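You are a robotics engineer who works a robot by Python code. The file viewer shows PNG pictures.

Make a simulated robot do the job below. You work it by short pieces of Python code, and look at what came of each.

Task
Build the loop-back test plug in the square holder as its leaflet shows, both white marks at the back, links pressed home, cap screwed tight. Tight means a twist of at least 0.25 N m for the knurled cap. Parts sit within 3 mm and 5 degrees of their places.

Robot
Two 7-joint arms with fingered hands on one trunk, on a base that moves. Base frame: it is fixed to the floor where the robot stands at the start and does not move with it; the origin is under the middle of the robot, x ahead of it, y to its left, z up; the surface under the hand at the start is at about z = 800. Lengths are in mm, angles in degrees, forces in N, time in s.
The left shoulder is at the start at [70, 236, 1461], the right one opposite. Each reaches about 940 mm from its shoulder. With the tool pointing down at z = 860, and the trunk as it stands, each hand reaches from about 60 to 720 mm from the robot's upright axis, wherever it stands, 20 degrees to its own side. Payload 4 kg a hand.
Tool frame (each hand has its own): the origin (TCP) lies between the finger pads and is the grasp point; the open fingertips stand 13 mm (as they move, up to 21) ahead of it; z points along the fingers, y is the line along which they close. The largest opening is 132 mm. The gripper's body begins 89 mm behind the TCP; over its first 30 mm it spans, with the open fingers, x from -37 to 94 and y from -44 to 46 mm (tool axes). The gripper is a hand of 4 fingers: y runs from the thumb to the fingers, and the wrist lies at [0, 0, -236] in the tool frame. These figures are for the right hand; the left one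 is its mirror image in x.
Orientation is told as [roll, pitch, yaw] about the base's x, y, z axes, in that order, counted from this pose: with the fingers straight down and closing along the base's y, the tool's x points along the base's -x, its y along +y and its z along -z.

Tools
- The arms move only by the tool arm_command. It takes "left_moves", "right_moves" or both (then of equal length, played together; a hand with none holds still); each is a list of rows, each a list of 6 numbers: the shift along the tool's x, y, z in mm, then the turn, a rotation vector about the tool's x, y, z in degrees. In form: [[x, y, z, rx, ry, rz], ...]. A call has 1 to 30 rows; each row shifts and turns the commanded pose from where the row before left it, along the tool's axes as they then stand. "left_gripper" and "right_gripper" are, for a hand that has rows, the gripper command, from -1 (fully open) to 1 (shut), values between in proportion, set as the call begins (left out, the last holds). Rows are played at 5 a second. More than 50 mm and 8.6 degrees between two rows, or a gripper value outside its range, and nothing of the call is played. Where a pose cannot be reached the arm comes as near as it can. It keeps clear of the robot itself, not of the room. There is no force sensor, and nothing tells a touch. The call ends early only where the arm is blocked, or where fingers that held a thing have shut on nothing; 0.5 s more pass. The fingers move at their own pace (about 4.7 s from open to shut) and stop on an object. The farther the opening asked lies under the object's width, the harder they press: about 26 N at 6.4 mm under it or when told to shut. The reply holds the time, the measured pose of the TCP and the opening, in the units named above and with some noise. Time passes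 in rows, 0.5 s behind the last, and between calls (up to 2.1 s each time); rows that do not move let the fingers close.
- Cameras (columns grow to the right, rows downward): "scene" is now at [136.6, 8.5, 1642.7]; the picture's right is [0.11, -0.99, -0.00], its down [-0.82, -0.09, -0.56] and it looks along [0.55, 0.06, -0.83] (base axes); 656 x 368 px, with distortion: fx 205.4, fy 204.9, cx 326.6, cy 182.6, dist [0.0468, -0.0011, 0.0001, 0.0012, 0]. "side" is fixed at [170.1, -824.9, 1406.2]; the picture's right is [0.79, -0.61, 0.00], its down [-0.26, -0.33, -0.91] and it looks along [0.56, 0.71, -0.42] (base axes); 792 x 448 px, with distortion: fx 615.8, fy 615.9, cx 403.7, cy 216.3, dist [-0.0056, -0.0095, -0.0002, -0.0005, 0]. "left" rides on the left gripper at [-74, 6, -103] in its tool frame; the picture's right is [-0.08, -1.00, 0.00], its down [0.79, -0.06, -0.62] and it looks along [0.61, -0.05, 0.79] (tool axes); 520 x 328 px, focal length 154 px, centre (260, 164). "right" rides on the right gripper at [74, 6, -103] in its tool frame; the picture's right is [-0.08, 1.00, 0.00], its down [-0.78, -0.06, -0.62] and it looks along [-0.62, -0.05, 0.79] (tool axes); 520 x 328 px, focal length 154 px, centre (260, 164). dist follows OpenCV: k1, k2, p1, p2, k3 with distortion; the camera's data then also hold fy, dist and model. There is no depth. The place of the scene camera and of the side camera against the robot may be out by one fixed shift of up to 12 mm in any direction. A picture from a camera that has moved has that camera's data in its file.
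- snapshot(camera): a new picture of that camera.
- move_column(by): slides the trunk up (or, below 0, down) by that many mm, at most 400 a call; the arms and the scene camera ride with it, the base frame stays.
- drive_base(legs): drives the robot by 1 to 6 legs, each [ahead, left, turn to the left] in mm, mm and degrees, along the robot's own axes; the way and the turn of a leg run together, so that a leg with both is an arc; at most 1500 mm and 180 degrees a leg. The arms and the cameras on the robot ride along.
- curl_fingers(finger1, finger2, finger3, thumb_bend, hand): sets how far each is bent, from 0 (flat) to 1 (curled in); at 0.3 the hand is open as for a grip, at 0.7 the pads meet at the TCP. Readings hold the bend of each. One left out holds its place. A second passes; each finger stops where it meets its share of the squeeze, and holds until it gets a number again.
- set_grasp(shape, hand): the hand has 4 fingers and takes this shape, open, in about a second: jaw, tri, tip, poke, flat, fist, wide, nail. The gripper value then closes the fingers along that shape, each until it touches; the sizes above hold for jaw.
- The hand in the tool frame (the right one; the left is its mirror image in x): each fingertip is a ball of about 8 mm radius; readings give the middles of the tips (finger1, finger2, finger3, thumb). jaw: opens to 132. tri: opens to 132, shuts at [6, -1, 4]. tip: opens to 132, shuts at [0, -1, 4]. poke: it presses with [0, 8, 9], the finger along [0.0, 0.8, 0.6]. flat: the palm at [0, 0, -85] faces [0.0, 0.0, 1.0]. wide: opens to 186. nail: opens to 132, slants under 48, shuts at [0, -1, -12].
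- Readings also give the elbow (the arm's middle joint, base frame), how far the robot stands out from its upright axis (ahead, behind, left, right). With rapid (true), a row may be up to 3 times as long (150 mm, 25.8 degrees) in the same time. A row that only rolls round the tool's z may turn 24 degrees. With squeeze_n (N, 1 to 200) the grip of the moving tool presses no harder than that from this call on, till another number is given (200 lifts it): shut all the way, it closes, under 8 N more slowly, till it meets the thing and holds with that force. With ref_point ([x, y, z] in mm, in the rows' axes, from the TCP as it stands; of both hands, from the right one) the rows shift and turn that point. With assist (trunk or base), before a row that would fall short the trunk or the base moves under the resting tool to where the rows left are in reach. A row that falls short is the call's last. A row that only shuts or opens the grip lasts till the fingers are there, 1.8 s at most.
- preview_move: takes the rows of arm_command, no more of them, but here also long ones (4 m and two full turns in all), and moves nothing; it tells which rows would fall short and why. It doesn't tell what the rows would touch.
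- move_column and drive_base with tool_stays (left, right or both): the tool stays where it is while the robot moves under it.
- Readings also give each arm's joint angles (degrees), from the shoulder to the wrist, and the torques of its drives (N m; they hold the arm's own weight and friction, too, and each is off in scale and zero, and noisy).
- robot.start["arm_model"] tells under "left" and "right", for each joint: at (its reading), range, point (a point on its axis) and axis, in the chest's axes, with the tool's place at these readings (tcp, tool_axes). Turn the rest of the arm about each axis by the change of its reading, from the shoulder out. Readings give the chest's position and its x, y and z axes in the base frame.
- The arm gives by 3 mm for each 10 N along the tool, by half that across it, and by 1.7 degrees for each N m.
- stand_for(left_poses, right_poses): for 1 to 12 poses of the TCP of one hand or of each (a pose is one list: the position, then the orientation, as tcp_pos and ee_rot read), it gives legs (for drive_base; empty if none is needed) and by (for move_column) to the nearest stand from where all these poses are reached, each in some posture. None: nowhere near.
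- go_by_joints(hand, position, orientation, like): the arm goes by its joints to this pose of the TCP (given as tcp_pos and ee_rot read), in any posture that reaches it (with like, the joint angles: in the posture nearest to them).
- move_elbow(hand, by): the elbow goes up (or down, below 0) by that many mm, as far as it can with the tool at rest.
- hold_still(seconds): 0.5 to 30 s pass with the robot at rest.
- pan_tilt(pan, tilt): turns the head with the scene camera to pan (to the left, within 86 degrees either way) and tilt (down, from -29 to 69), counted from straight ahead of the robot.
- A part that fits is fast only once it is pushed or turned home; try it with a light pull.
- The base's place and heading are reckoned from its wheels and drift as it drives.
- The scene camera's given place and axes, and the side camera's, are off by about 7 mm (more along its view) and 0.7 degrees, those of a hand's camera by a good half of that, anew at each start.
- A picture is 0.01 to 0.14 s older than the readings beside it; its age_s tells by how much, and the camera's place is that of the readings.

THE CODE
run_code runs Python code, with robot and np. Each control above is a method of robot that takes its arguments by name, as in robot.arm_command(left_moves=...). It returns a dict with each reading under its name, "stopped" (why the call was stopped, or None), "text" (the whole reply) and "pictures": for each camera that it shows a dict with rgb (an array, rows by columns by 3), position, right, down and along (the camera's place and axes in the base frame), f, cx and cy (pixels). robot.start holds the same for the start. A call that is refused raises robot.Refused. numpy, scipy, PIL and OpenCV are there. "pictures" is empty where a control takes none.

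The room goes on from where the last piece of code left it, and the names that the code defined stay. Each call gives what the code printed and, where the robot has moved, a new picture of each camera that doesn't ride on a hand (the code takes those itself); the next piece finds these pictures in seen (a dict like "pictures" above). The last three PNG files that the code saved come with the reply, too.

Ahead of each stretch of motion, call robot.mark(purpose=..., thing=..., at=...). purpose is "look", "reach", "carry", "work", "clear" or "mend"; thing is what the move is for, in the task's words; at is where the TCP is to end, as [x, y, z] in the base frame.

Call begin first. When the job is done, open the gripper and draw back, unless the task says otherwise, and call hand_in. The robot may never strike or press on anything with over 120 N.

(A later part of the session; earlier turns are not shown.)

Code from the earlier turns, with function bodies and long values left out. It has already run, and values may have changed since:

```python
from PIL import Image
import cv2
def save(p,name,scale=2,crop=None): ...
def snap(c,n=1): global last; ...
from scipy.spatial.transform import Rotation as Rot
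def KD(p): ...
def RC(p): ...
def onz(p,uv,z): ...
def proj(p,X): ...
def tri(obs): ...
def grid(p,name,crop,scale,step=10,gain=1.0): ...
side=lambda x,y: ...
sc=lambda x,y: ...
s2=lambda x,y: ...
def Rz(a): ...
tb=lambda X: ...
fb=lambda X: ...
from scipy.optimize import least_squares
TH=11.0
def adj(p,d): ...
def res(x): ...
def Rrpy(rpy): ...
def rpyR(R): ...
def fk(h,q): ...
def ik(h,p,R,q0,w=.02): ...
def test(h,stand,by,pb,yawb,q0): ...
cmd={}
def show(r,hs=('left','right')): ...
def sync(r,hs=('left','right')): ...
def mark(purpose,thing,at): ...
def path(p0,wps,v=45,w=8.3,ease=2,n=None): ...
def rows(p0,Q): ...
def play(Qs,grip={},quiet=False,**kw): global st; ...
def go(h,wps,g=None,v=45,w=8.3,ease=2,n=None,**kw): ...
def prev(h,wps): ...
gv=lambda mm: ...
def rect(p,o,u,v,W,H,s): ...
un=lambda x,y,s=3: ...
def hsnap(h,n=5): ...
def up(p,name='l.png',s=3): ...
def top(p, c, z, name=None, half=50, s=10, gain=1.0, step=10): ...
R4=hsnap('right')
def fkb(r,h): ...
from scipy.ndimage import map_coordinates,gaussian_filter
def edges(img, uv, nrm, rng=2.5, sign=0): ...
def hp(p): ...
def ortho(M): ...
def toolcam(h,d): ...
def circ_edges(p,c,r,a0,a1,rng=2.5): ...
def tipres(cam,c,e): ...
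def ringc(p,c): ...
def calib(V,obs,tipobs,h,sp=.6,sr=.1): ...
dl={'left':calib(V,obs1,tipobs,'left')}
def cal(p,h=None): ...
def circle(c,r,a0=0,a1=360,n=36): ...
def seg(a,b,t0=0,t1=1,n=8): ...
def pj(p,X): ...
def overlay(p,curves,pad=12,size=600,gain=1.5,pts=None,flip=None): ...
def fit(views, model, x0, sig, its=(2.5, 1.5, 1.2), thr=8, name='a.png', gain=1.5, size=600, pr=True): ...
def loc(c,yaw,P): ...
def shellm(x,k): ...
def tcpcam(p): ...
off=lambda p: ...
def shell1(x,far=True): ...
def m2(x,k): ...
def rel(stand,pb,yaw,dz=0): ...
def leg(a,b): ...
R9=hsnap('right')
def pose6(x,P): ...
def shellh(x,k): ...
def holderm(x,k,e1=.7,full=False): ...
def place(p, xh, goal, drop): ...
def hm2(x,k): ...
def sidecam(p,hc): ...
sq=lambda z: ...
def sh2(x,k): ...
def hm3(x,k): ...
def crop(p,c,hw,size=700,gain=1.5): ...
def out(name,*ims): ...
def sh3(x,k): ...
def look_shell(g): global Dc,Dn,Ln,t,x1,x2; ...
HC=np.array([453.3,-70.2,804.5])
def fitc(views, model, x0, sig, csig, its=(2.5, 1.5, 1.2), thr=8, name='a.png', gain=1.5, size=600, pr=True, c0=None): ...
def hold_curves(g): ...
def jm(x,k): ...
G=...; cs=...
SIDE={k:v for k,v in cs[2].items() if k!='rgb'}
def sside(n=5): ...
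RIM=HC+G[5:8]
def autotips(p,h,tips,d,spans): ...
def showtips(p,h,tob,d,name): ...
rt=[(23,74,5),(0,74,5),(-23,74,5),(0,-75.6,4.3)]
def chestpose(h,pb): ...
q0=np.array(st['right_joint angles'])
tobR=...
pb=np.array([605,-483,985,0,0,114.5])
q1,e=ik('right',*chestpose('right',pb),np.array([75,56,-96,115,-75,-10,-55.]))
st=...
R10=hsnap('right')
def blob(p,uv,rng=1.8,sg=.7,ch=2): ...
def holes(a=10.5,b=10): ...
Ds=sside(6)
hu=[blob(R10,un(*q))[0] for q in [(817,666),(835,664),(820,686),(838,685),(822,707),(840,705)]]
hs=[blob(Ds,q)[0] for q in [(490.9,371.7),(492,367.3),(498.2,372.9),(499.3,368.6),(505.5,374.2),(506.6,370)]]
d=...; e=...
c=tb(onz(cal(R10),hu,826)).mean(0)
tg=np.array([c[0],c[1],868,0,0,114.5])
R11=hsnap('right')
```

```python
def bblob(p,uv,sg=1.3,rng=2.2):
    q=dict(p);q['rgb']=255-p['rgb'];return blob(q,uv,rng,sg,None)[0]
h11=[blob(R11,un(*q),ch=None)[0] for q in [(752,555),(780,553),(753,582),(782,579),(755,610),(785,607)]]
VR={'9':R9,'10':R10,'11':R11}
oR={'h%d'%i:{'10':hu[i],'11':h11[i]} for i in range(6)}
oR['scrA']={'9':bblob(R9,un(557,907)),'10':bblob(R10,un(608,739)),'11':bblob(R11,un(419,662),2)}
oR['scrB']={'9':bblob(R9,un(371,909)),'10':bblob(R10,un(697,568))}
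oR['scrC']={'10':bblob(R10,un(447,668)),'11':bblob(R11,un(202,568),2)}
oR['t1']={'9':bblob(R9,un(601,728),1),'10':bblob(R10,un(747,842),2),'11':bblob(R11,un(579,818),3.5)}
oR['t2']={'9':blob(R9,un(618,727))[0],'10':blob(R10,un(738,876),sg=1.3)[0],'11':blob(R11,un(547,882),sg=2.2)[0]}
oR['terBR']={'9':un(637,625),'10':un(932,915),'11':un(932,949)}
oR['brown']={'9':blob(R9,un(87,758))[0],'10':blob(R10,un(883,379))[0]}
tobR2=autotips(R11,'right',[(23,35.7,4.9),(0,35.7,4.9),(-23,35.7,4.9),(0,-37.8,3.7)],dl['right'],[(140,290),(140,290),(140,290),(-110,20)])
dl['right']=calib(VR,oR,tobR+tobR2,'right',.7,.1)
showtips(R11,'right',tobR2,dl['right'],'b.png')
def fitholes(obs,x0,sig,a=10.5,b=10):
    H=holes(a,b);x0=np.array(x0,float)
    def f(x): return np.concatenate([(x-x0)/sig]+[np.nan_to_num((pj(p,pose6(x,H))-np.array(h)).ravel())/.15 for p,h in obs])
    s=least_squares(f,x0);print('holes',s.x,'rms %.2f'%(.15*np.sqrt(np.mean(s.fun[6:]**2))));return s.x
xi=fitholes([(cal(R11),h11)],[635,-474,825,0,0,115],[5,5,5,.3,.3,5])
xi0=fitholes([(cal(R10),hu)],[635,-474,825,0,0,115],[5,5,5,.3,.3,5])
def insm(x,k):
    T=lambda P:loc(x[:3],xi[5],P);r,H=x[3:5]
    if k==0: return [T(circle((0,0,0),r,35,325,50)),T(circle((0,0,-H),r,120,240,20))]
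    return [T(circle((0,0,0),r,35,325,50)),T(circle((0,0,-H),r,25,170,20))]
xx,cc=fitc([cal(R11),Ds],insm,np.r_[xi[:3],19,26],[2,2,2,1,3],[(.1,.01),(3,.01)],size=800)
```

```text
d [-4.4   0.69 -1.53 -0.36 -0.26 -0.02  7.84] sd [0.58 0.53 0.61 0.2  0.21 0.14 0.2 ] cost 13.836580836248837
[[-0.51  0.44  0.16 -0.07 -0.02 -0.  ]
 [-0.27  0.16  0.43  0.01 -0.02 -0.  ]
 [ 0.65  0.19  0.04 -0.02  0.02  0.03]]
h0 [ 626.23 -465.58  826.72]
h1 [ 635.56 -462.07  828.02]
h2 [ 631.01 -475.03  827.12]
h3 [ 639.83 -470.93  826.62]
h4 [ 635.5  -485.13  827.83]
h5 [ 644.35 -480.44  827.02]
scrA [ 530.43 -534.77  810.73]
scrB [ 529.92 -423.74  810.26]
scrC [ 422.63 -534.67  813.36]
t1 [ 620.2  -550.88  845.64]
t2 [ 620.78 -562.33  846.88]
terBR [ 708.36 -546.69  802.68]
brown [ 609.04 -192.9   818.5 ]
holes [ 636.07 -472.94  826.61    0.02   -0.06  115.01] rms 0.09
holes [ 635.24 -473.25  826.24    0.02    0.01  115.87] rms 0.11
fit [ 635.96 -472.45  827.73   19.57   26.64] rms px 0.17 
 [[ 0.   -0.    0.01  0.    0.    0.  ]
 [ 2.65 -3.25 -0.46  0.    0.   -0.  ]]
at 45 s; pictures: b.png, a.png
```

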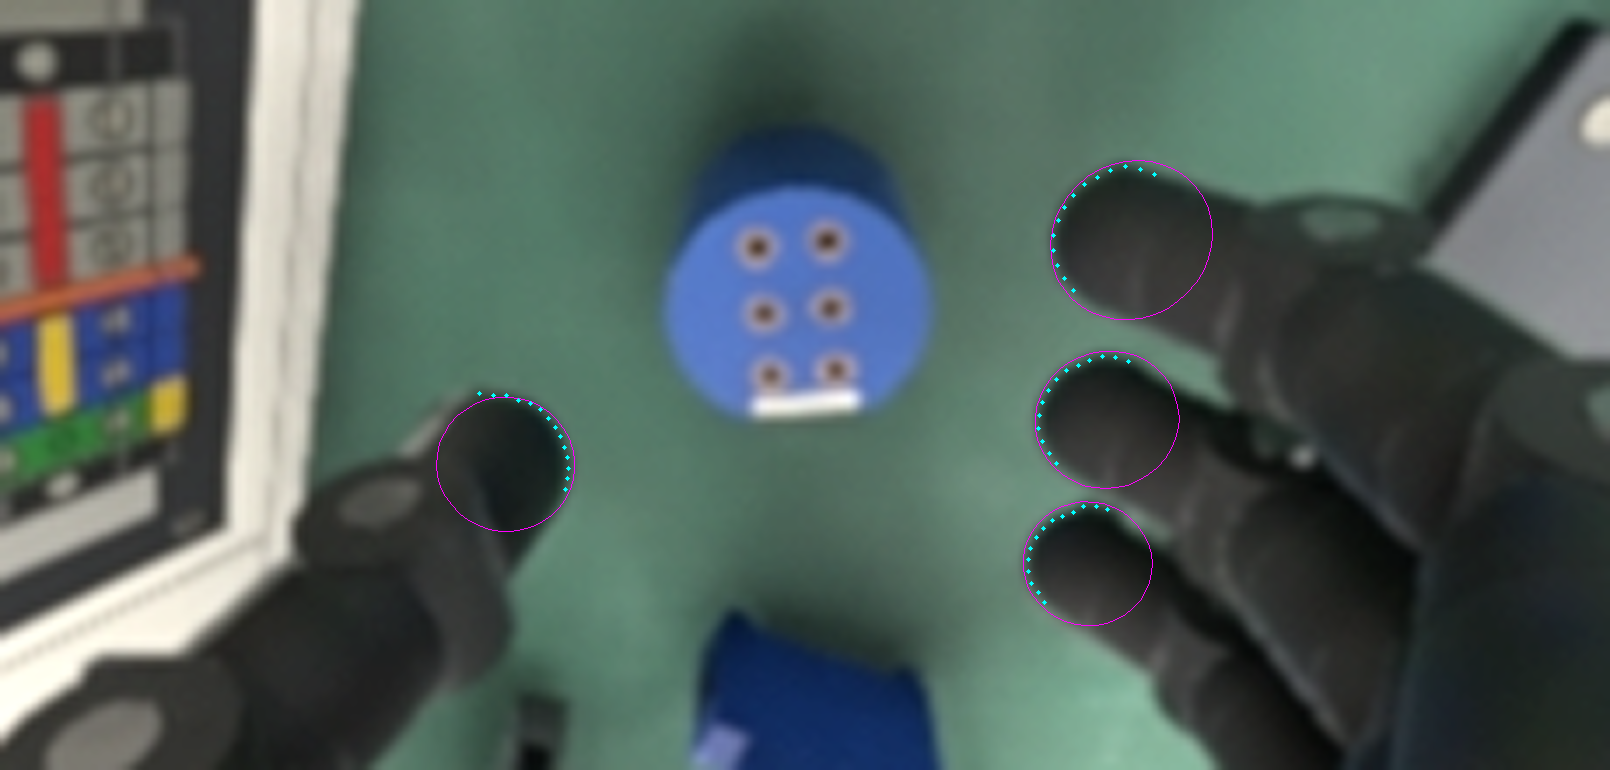

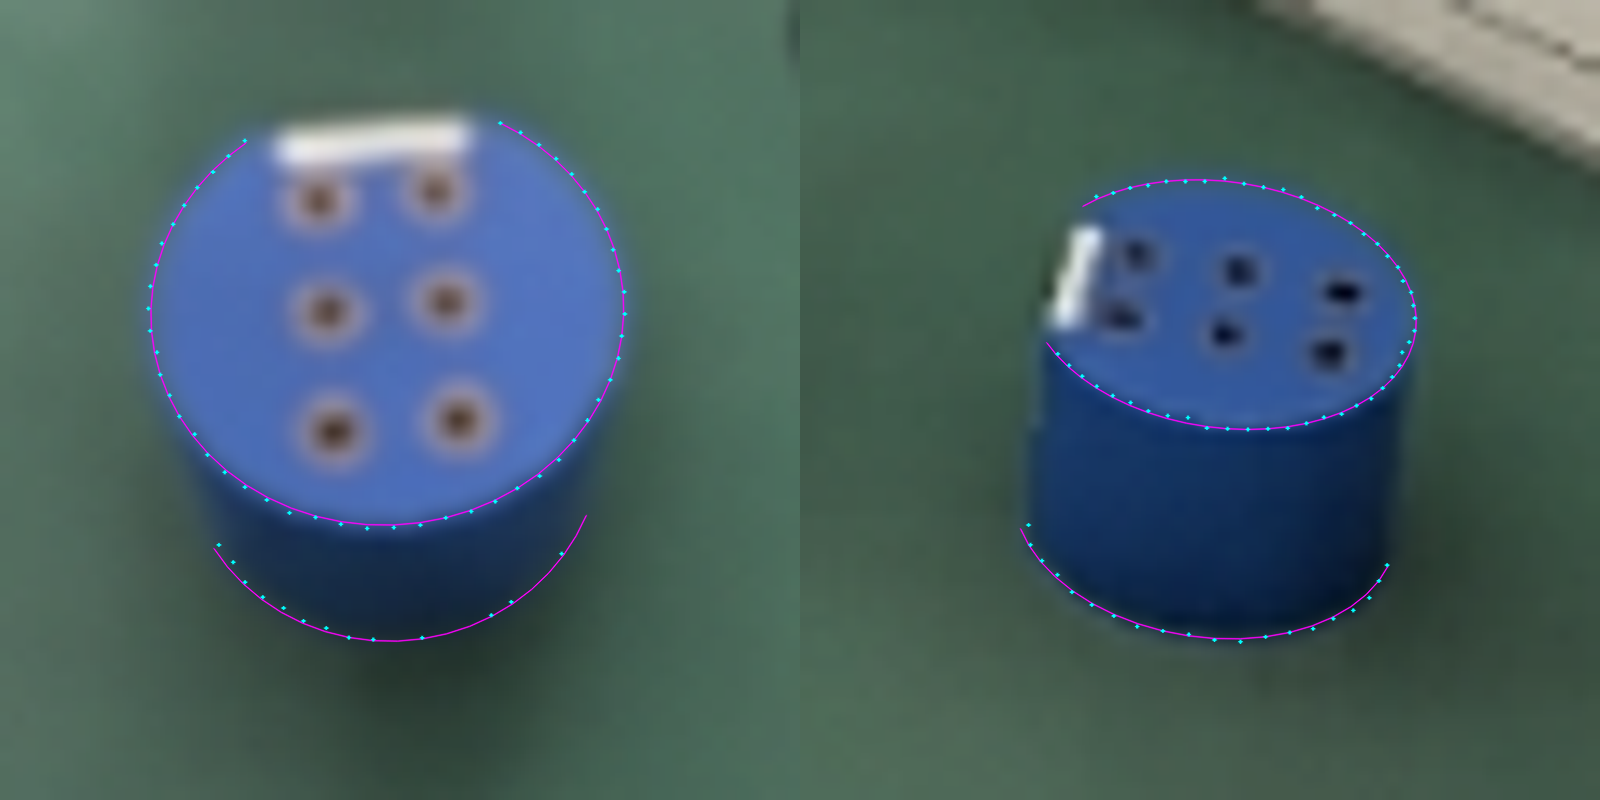

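```python
tg=np.array([634.4,-473.6,825.3,0,0,115.3]);tg[:3]-=off(R11)[:3]
mark('reach','blue insert',tg)
go('right',[tg],v=15,g=gv(52))
R12=hsnap('right');print(off(R12))
def findholes(p,x,rng=2.2,**k): 
    o=[blob(p,u,rng,ch=None,**k) for u in pj(p,pose6(x,holes()))];return [u if ok else u*np.nan for u,ok in o]
xi=fitholes([(cal(R12),findholes(cal(R12),xi,3))],xi,[5,5,5,.3,.3,5])
t=tcpcam(R12);print('in tool',Rrpy(t[3:]).T@(xi[:3]-t[:3]));up(R12,'r.png')
```

```text
t 46.7 stopped: None base [202.5, -208.5, 15.5] chest [208.7, -206.7, 1411.2]
right tcp(bench) [ 633.25 -474.75  826.5 ] [  0.3   0.  115.3] cmd [ 634.15 -474.26  826.79    0.      0.    115.3 ] gap 52.5 
   q [66.3, 44.5, -106.5, 91.8, -57.0, -17.6, -66.4] tau [21.22, 2.15, 8.19, 3.36, -0.03, -0.09, 0.05] elbow [ 511. -679. 1295.] 
   tips [[23.3, 34.7, 4.8], [0.1, 34.0, 4.5], [-23.1, 34.3, 5.1], [-0.2, -36.5, 4.2]] [0.54, 0.54, 0.54, 0.54]
[ 0.44  0.55  0.93  0.32 -0.04  0.03]
holes [ 636.23 -474.1   829.24   -0.08   -0.08  115.03] rms 0.09
in tool [ 1.05 -1.31 -1.53]
at 47 s; pictures: scene, side, r.png
```

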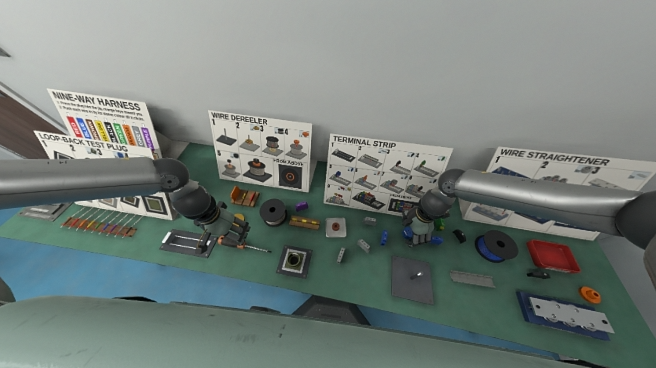

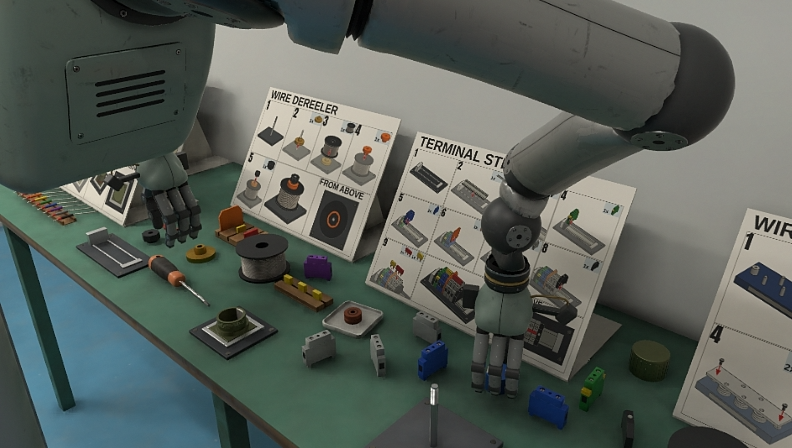

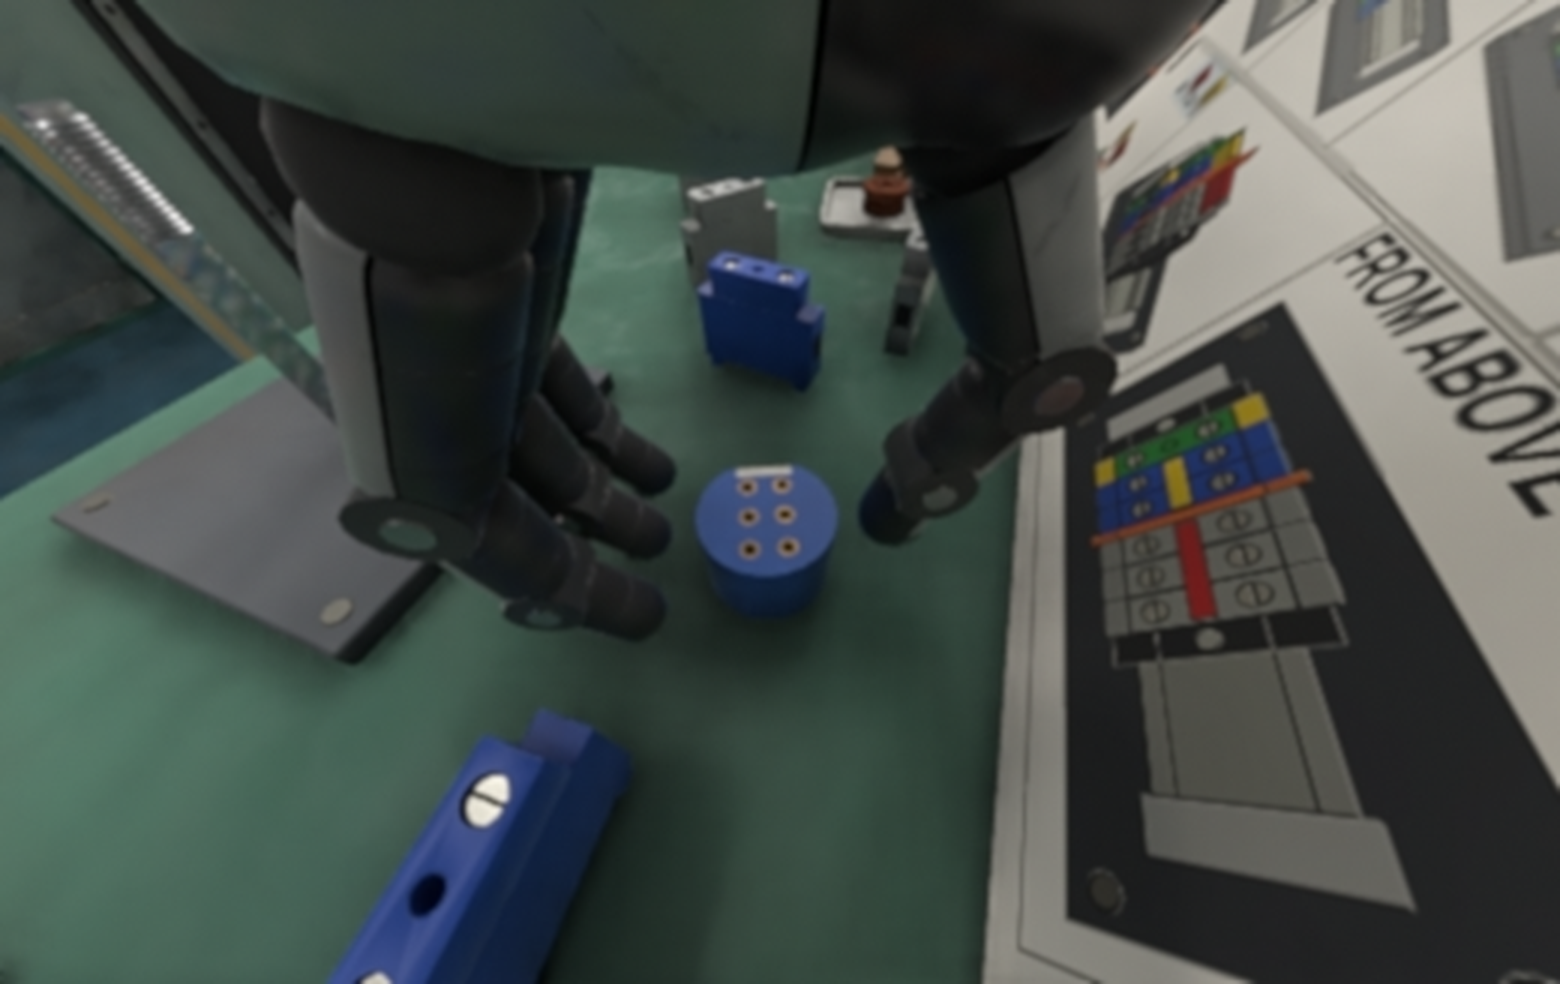

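```python
tg=cmd['right']+[.3,-.7,0,0,0,0]
play({'right':np.array([tg]*6)},{'right':1},squeeze_n=12)
R13=hsnap('right')
xi=fitholes([(cal(R13),findholes(cal(R13),xi,3))],xi,[5,5,5,2,2,5])
t=tcpcam(R13);print('in tool',Rrpy(t[3:]).T@(xi[:3]-t[:3]));up(R13,'r.png')
wp=[(634,-473,865,115),(615,-400,905,92),(530,-220,905,42),(453,-69,885,0)]
prev('right',wp+[(453,-69,845,0)])
```

```text
t 50.3 stopped: None base [202.5, -208.5, 15.5] chest [208.7, -206.7, 1411.2]
right tcp(bench) [ 633.17 -474.63  825.8 ] [  0.3   0.  115.3] cmd [ 634.45 -474.96  826.79    0.      0.    115.3 ] gap 25.7 
   q [66.3, 44.6, -106.6, 91.7, -56.8, -17.6, -66.6] tau [21.63, 2.04, 8.45, 3.08, -0.04, 0.02, 0.04] elbow [ 511. -678. 1294.] 
   tips [[23.3, 6.4, 5.3], [0.2, 23.8, 4.9], [-23.0, 12.4, 5.1], [0.2, -28.1, 2.6]] [0.71, 0.6, 0.67, 0.59]
holes [ 636.09 -473.45  828.39    0.37   -0.64  112.42] rms 0.06
in tool [-0.51 -1.55 -1.46]
18 every row is in reach
right fingertips at the last pose, as now bent (base frame): [[434.0, 20.0, 840.0], [453.0, 42.0, 840.0], [478.0, 36.0, 840.0], [463.0, -9.0, 842.0]]
at 50 s; pictures: scene, side, r.png
```

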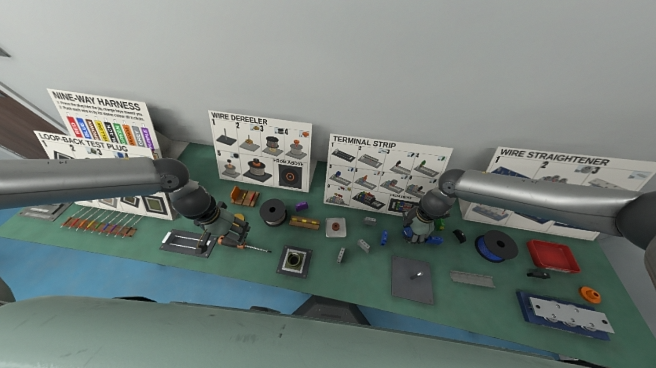

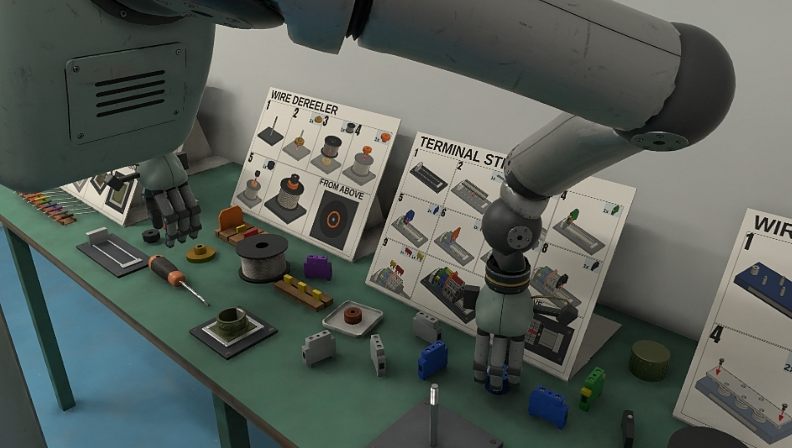

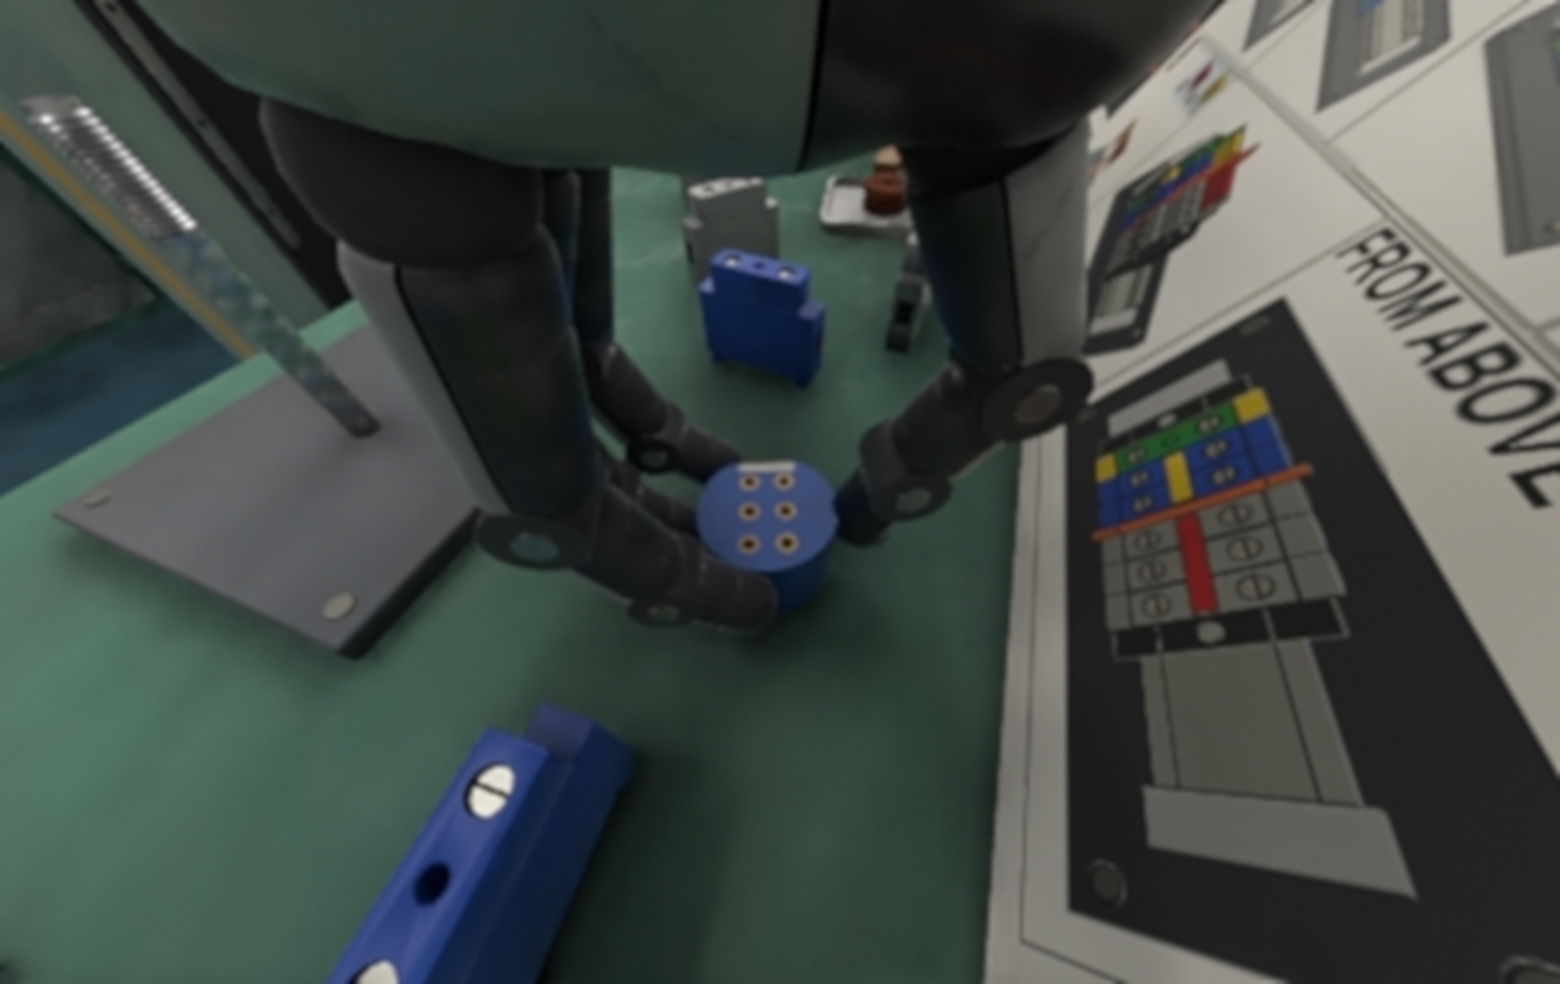

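```python
wp=[(634,-473,865,115),(615,-400,905,92),(530,-220,908,42),(458,-80,895,5),(452.3,-69,872,2.8)]
mark('carry','blue insert',(452.3,-69,847))
go('right',wp,v=42)
R14=hsnap('right',6);L17=hsnap('left',6);D17=sside(6);print(off(R14),off(L17))
out('a.png',crop(cal(R14),RIM+[0,0,15],55,640),crop(cal(L17),RIM+[0,0,15],55,640),crop(D17,RIM+[0,0,15],36,640))
up(R14,'r.png')
```

```text
t 54.2 stopped: None base [202.5, -208.5, 15.5] chest [209.1, -204.7, 1411.8]
right tcp(bench) [451.95 -67.37 872.4 ] [ 0.1 -0.1  2.9] cmd [452.3 -69.  872.    0.    0.    2.8] gap 25.1 
   q [67.2, -16.6, -111.6, 81.3, -72.1, -19.7, 100.4] tau [19.29, -4.9, 9.49, 3.55, 0.14, 0.03, 0.07] elbow [ 534. -328. 1272.] 
   tips [[23.3, 6.4, 5.3], [0.2, 23.8, 4.9], [-23.8, 11.1, 5.1], [0.2, -28.1, 2.6]] [0.71, 0.6, 0.67, 0.59]
[ 0.22  1.52  1.5   0.05 -0.01  0.23] [-2.82  1.88 -0.91  0.05 -0.   -0.  ]
at 54 s; pictures: scene, side, a.png, r.png
```

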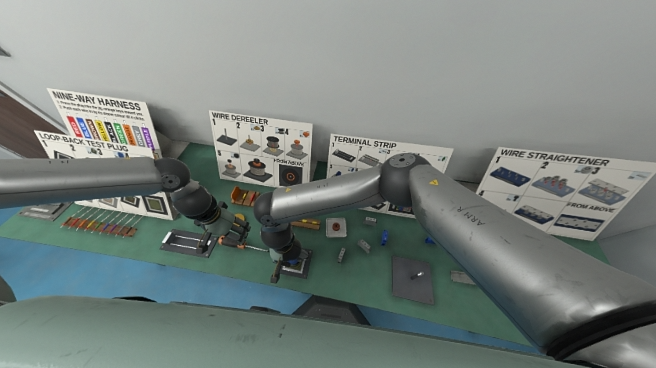

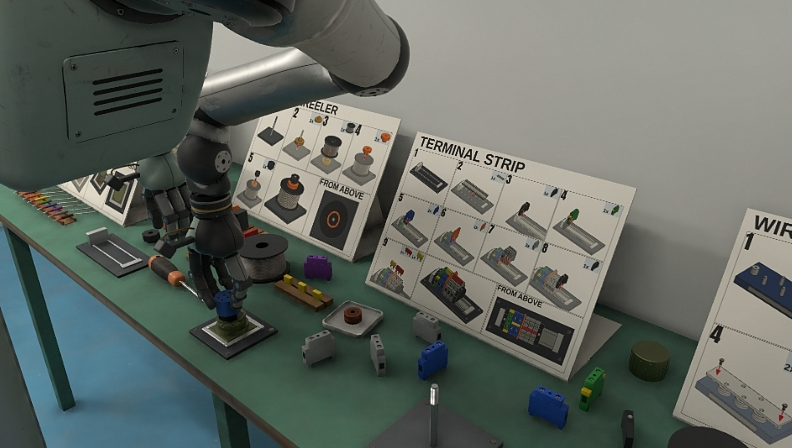

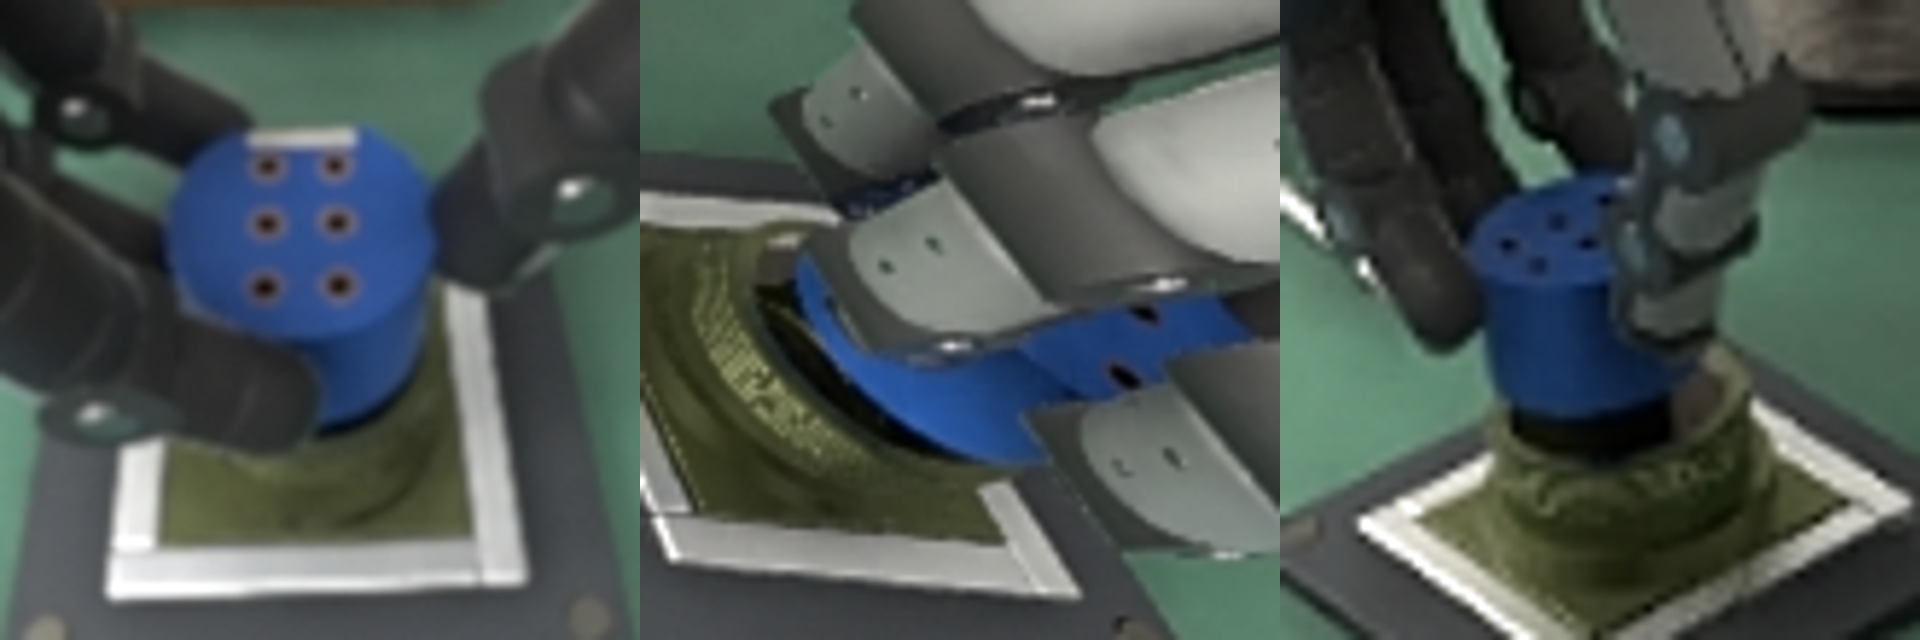

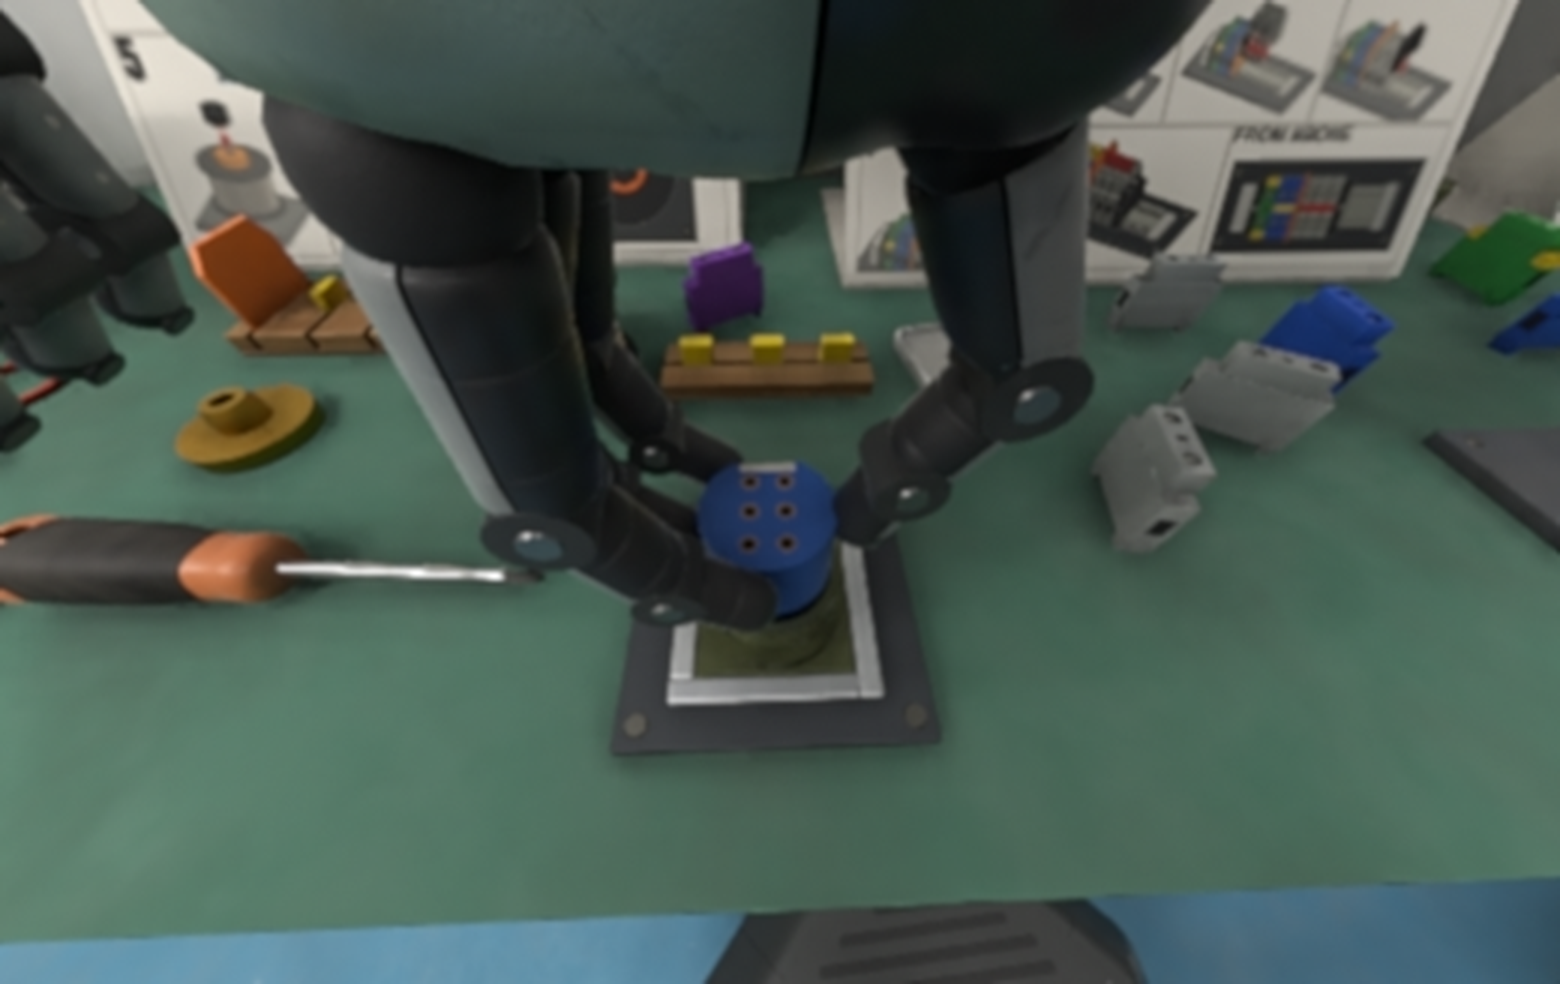

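```python
HD=hold_curves(G)
def reg(p,kind,name=None,csig=(1.2,.15)):
    D=HD
    if kind=='front': cs=[D['of'],D['if'],D['qf'],D['ol'][15:],D['il'][16:],D['or'][:12],D['ir'][:10],D['pl'][13:],D['pr'][:14]]
    elif kind=='left': cs=[D[q] for q in ['of','ol','if','il','qf','ql']]+[D['pb'][10:],D['ob'][10:],circle(RIM,G[9],60,150,20)]
    else: cs=kind
    return fitc([cal(p)],lambda x,k:cs,[0],[1],[csig],name=name,its=(3.5,2,1.2))[1][0]
def fitp(views,model,pts,x0,sig,its=(2,1.2,1),thr=8,name='a.png',gain=1.5,size=640):
    # edges (model) plus dark dots (pts) in registered views
    x0=np.array(x0,float);x=x0.copy();sig=np.array(sig,float)
    for rg in its:
        M=[];B=[]
        for k,p in enumerate(views):
            m=[]
            for c in model(x,k):
                u=pj(p,c);t=np.gradient(u,axis=0);nn=np.c_[t[:,1],-t[:,0]];nn/=np.linalg.norm(nn,axis=1)[:,None]
                a=np.floor(u.min(0)-10).astype(int).clip(0);b=np.ceil(u.max(0)+10).astype(int)
                e,s=edges(p.get('feat',p['rgb'])[a[1]:b[1],a[0]:b[0]],u-a,nn,rg);m.append((e+a,nn,(s>thr)*1.))
            M.append([np.concatenate(z) for z in zip(*m)])
            o=[blob(p,u,rg+.8,ch=None) for u in pj(p,pts(x,k))];B.append((np.array([u for u,ok in o]),np.array([ok*1. for u,ok in o])))
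        def f(x):
            r=[(x-x0)/sig]
            for k,p in enumerate(views):
                e,nn,w=M[k];r.append(w*((pj(p,np.vstack(model(x,k)))-e)*nn).sum(1)/.35)
                r.append(((pj(p,pts(x,k))-B[k][0])*B[k][1][:,None]).ravel()/.15)
            return np.concatenate(r)
        s=least_squares(f,x,loss='soft_l1');x=s.x
    print('fit',x,'rms %.2f'%np.sqrt(np.mean(s.fun[len(x):]**2)))
    if name: out(name,*[overlay(p,model(x,k)+[circle(q,1.2) for q in pts(x,k)],size=size,gain=gain,pts=np.vstack([M[k][0][M[k][2]>0],B[k][0][B[k][1]>0]])) for k,p in enumerate(views)])
    return x
cR=reg(R14,'front','b.png');cL=reg(L17,'left','c.png')
def insM(x,k):
    T=lambda P:pose6(x,P);r,H=x[6:8]
    if k==0: return [T(circle((0,0,0),r,35,125,16)),T(circle((0,0,0),r,185,250,12)),T(circle((0,0,0),r,290,325,8)),T(circle((0,0,-H),r,192,235,10))]
    if k==1: return [T(circle((0,0,-H),r,40,175,30))]
    return [T(circle((0,0,0),r,60,245,24)),T(circle((0,0,-H),r,165,295,24))]
insP=lambda x,k:pose6(x,holes())[[[0,1,2,3,4,5],[4],[2,3,4,5]][k]]
hR=[blob(R14,un(*q),ch=None)[0] for q in [(750,481),(784,481),(749,511),(786,510),(749,543),(787,543)]]
xa=fitholes([(cR,hR)],[453,-70,874,0,0,0],[5,5,5,3,3,5])
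xi=fitp([cR,cL,D17],insM,insP,np.r_[xa,19.4,26.5],[3,3,3,3,3,3,.5,1],its=(3,1.5,1))
print('bottom-rim',pose6(xi,[0,0,-xi[7]])-RIM)
```

```text
fit [0.] rms px 0.20 
 [[ 0.1  -3.46  0.46  0.13 -0.1   0.26]]
fit [0.] rms px 0.22 
 [[0.11 1.18 0.35 0.03 0.04 0.02]]
holes [450.26 -69.09 872.51  -0.15  -0.83  -0.73] rms 0.06
fit [450.24 -68.97 872.74  -1.12  -2.43  -0.41  19.38  27.88] rms 1.10
bottom-rim [-1.51  0.95  9.48]
at 54 s; pictures: b.png, c.png, a.png
```

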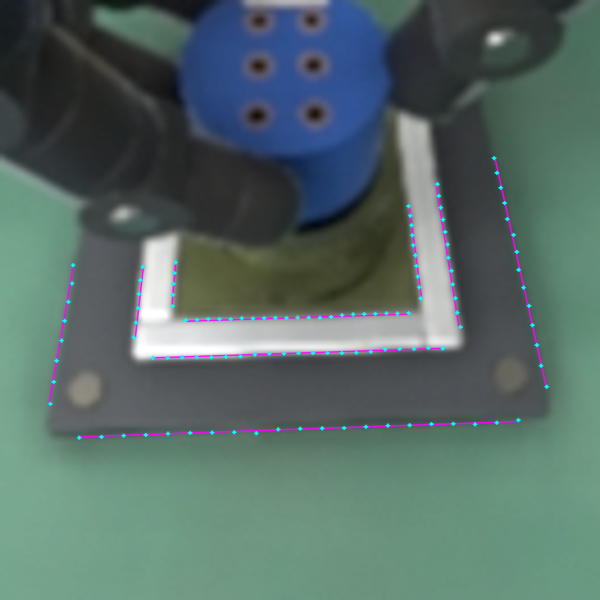

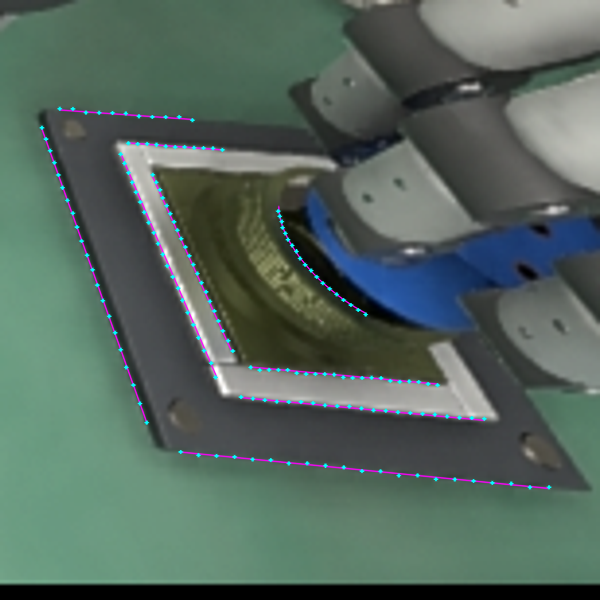

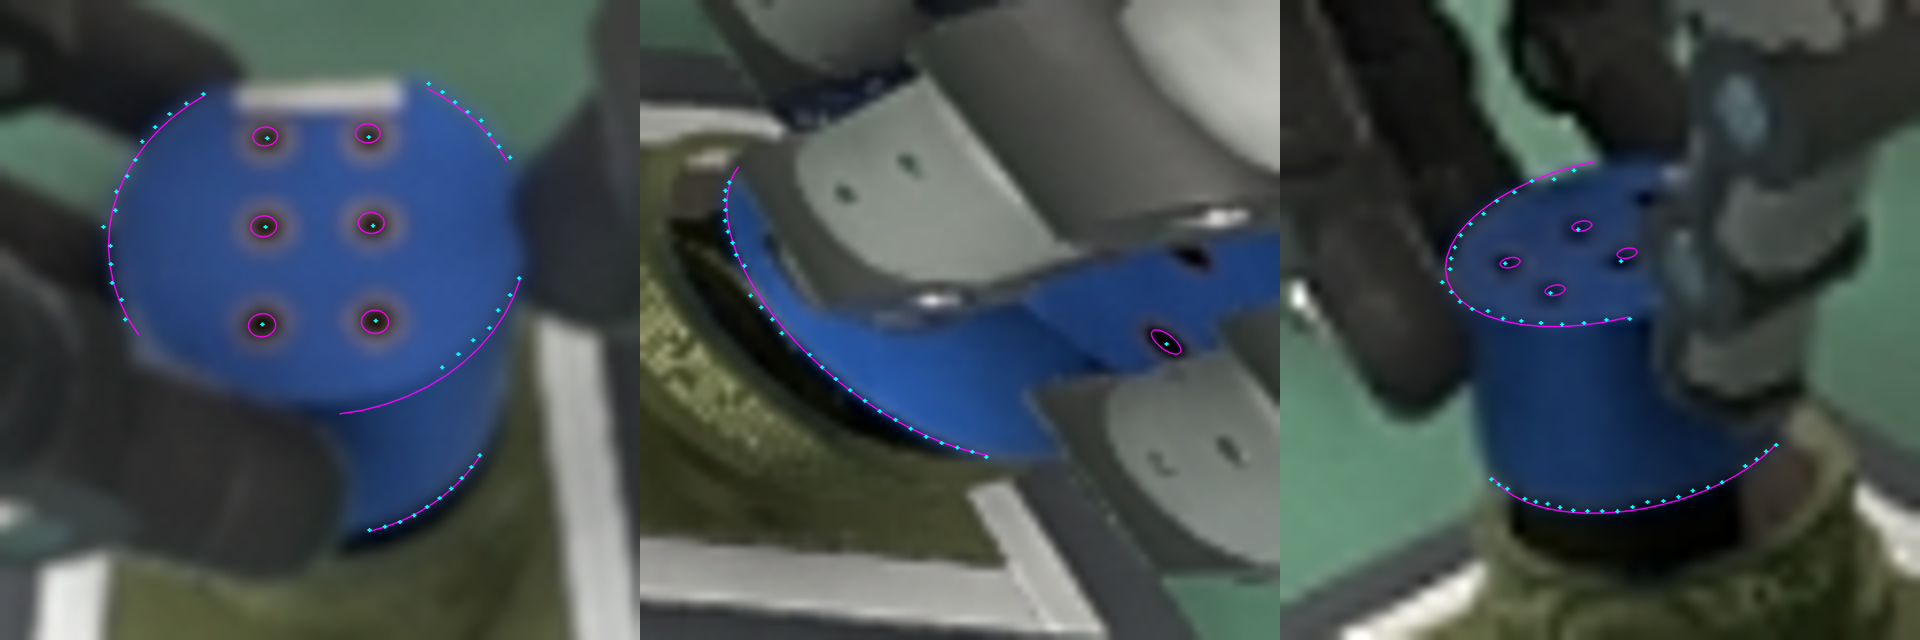

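```python
def silh(p,x,r,z0,z1,sgn,n=8):
    Ro=Rot.from_euler('xyz',x[3:6],degrees=True).as_matrix();v=Ro.T@(tb(p['position'])-x[:3]);a=np.arctan2(v[1],v[0])+sgn*np.arccos(r/np.hypot(*v[:2]))
    return pose6(x,seg((r*np.cos(a),r*np.sin(a),z0),(r*np.cos(a),r*np.sin(a),z1),n=n))
# on the table, from the side
def tabm(x,k):
    y=np.r_[x[:3],0,0,115];T=lambda P:pose6(y,P);r,H,r2=x[3:6]
    return [T(circle((0,0,0),r,35,325,50)),T(circle((0,0,-H),r2,45,190,30)),silh(Ds,y,r,-3,-20,1)]
xt=fitp([Ds],tabm,lambda x,k:pose6(np.r_[x[:3],0,0,115.3],holes()),[632.5,-472.9,826,19.4,26.5,19.4],[3,3,.1,1,3,2],name='b.png',size=800,thr=5)
h13=[blob(R13,un(*q),ch=None)[0] for q in [(750,481),(784,481),(749,511),(786,510),(749,543),(787,543)]];print(np.array(hR)-h13)
def insM(x,k):
    T=lambda P:pose6(x,P);r,H,r2=x[6:9]
    if k==0: return [T(circle((0,0,0),r,35,125,16)),T(circle((0,0,0),r,290,325,8)),T(circle((0,0,-H),r2,192,235,10)),silh(cR,x,r,-10,-22,1)]
    if k==1: return [T(circle((0,0,-H),r2,50,175,30))]
    return [T(circle((0,0,0),r,60,245,24)),T(circle((0,0,-H),r2,165,295,24)),silh(D17,x,r,-14,-23,-1)]
xi=fitp([cR,cL,D17],insM,insP,np.r_[xa,xt[3:6]],[3,3,3,3,3,3,.2,.3,.3],its=(2,1.5,1))
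print('bottom-rim',pose6(xi,[0,0,-xi[7]])-RIM)
```

```text
fit [ 632.2  -472.55  826.     19.01   27.74   18.45] rms 0.93
[[-0.25  0.  ]
 [-0.2   0.05]
 [ 0.   -0.05]
 [-0.15 -0.15]
 [ 0.05 -0.05]
 [ 0.05 -0.15]]
fit [450.16 -69.04 872.72  -0.64  -2.68  -0.72  19.44  27.72  19.47] rms 0.98
bottom-rim [-1.47  1.11  9.62]
at 54 s; pictures: b.png, a.png
```

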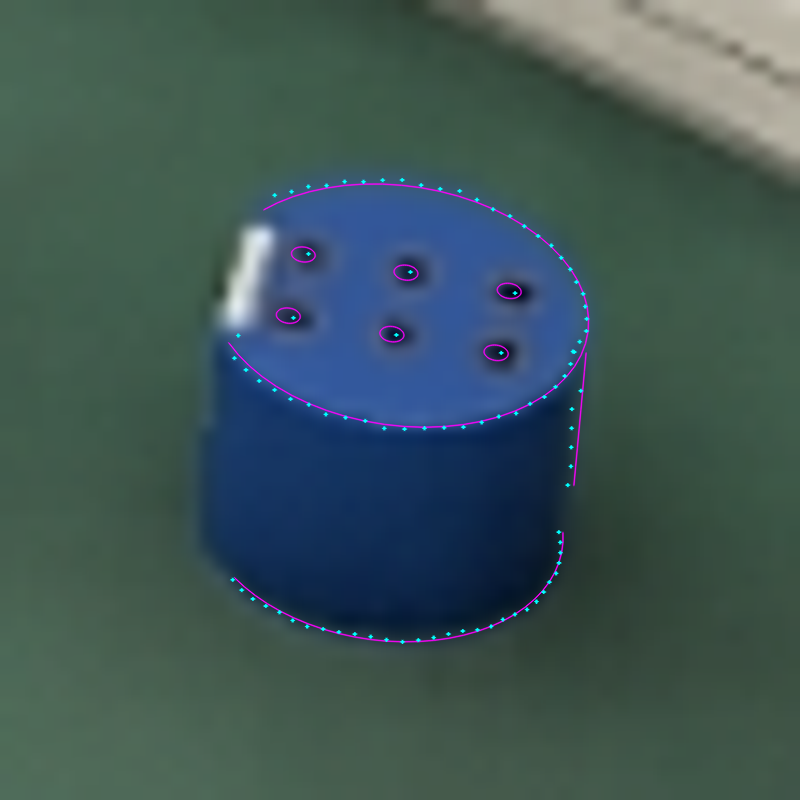

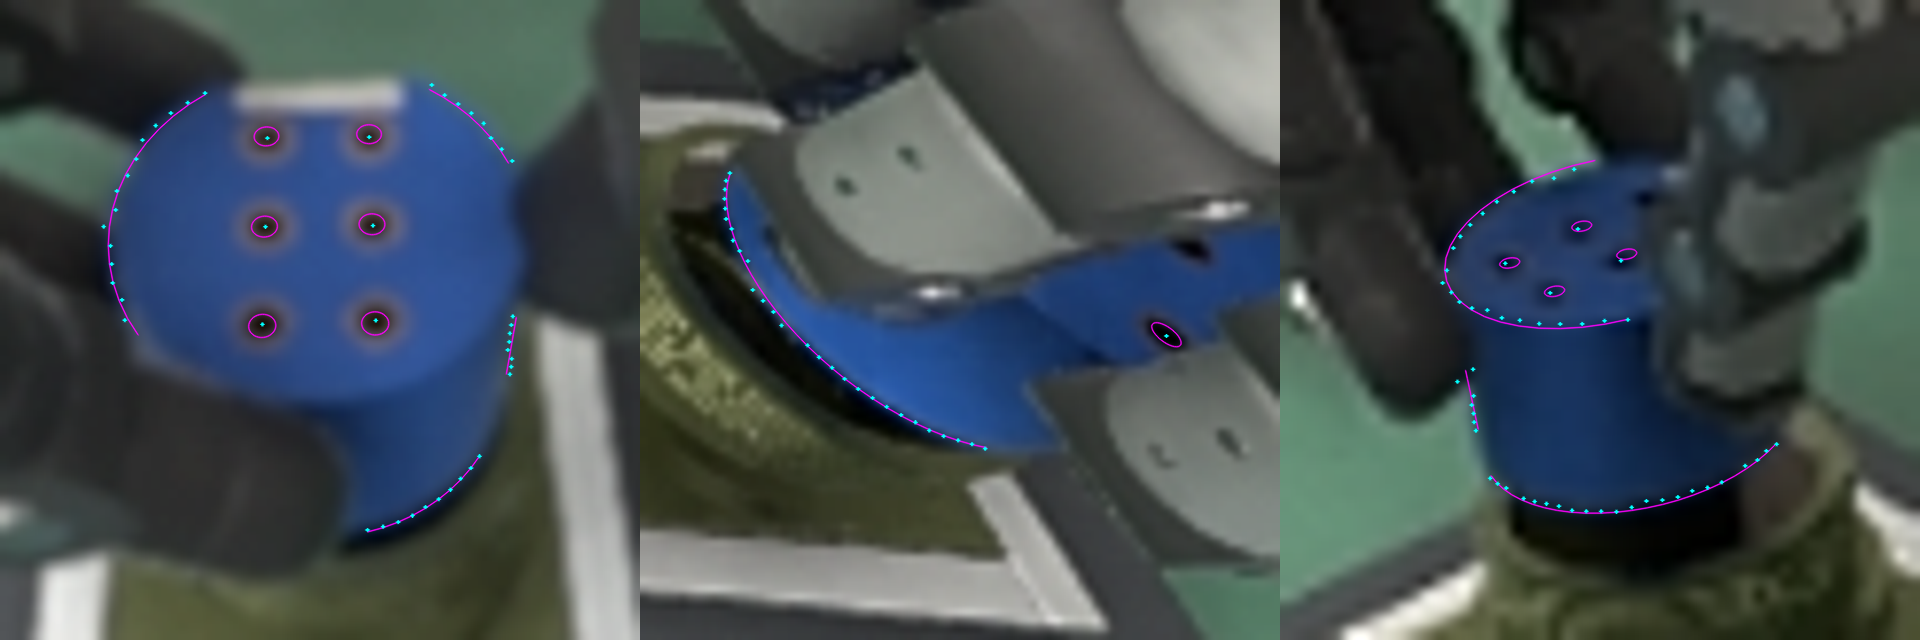

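```python
xt=fitp([Ds],tabm,lambda x,k:pose6(np.r_[x[:3],0,0,115.3],holes()+[x[6],0,0]),[632.5,-472.9,826,19.4,26.5,19.4,-.7],[3,3,.1,1,3,2,2],name=None,thr=5)
xq=fitp([cal(R12)],lambda x,k:[pose6(x,circle((0,0,0),x[6],35,325,50))],lambda x,k:pose6(x,holes()+[x[7],0,0]),[636.2,-474.1,829.2,0,0,115,19.4,0],[3,3,3,.2,.2,3,1,2],name='b.png',thr=5)
def insM(x,k):
    T=lambda P:pose6(x,P);r,H=x[6:8];r2=r
    if k==0: return [T(circle((0,0,0),r,35,125,16)),T(circle((0,0,0),r,290,325,8)),T(circle((0,0,0),r,185,250,12)),T(circle((0,0,-H),r2,192,235,10)),silh(cR,x,r,-10,-22,1)]
    if k==1: return [T(circle((0,0,-H),r2,50,175,30))]
    return [T(circle((0,0,0),r,60,245,24)),T(circle((0,0,-H),r2,165,295,24)),silh(D17,x,r,-16,-23,-1)]
insP=lambda x,k:pose6(x,holes()+[x[8],0,0])[[[0,1,2,3,4,5],[4],[2,3,4,5]][k]]
xi=fitp([cR,cL,D17],insM,insP,np.r_[xa+[.8,0,0,0,0,0],19.4,27.5,-.8],[3,3,3,3,3,3,.5,1,1],its=(2,1.5,1),thr=5)
print('bottom-rim',pose6(xi,[0,0,-xi[7]])-RIM)
```

```text
fit [ 631.97 -471.94  826.     19.33   27.23   19.09   -1.15] rms 0.56
fit [ 635.81 -473.24  829.16   -0.     -0.07  115.01   19.49   -0.91] rms 0.35
fit [451.08 -68.99 872.54  -0.91  -0.48  -0.87  19.46  27.67  -0.95] rms 0.87
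bottom-rim [-1.61  1.03  9.46]
at 54 s; pictures: b.png, a.png
```

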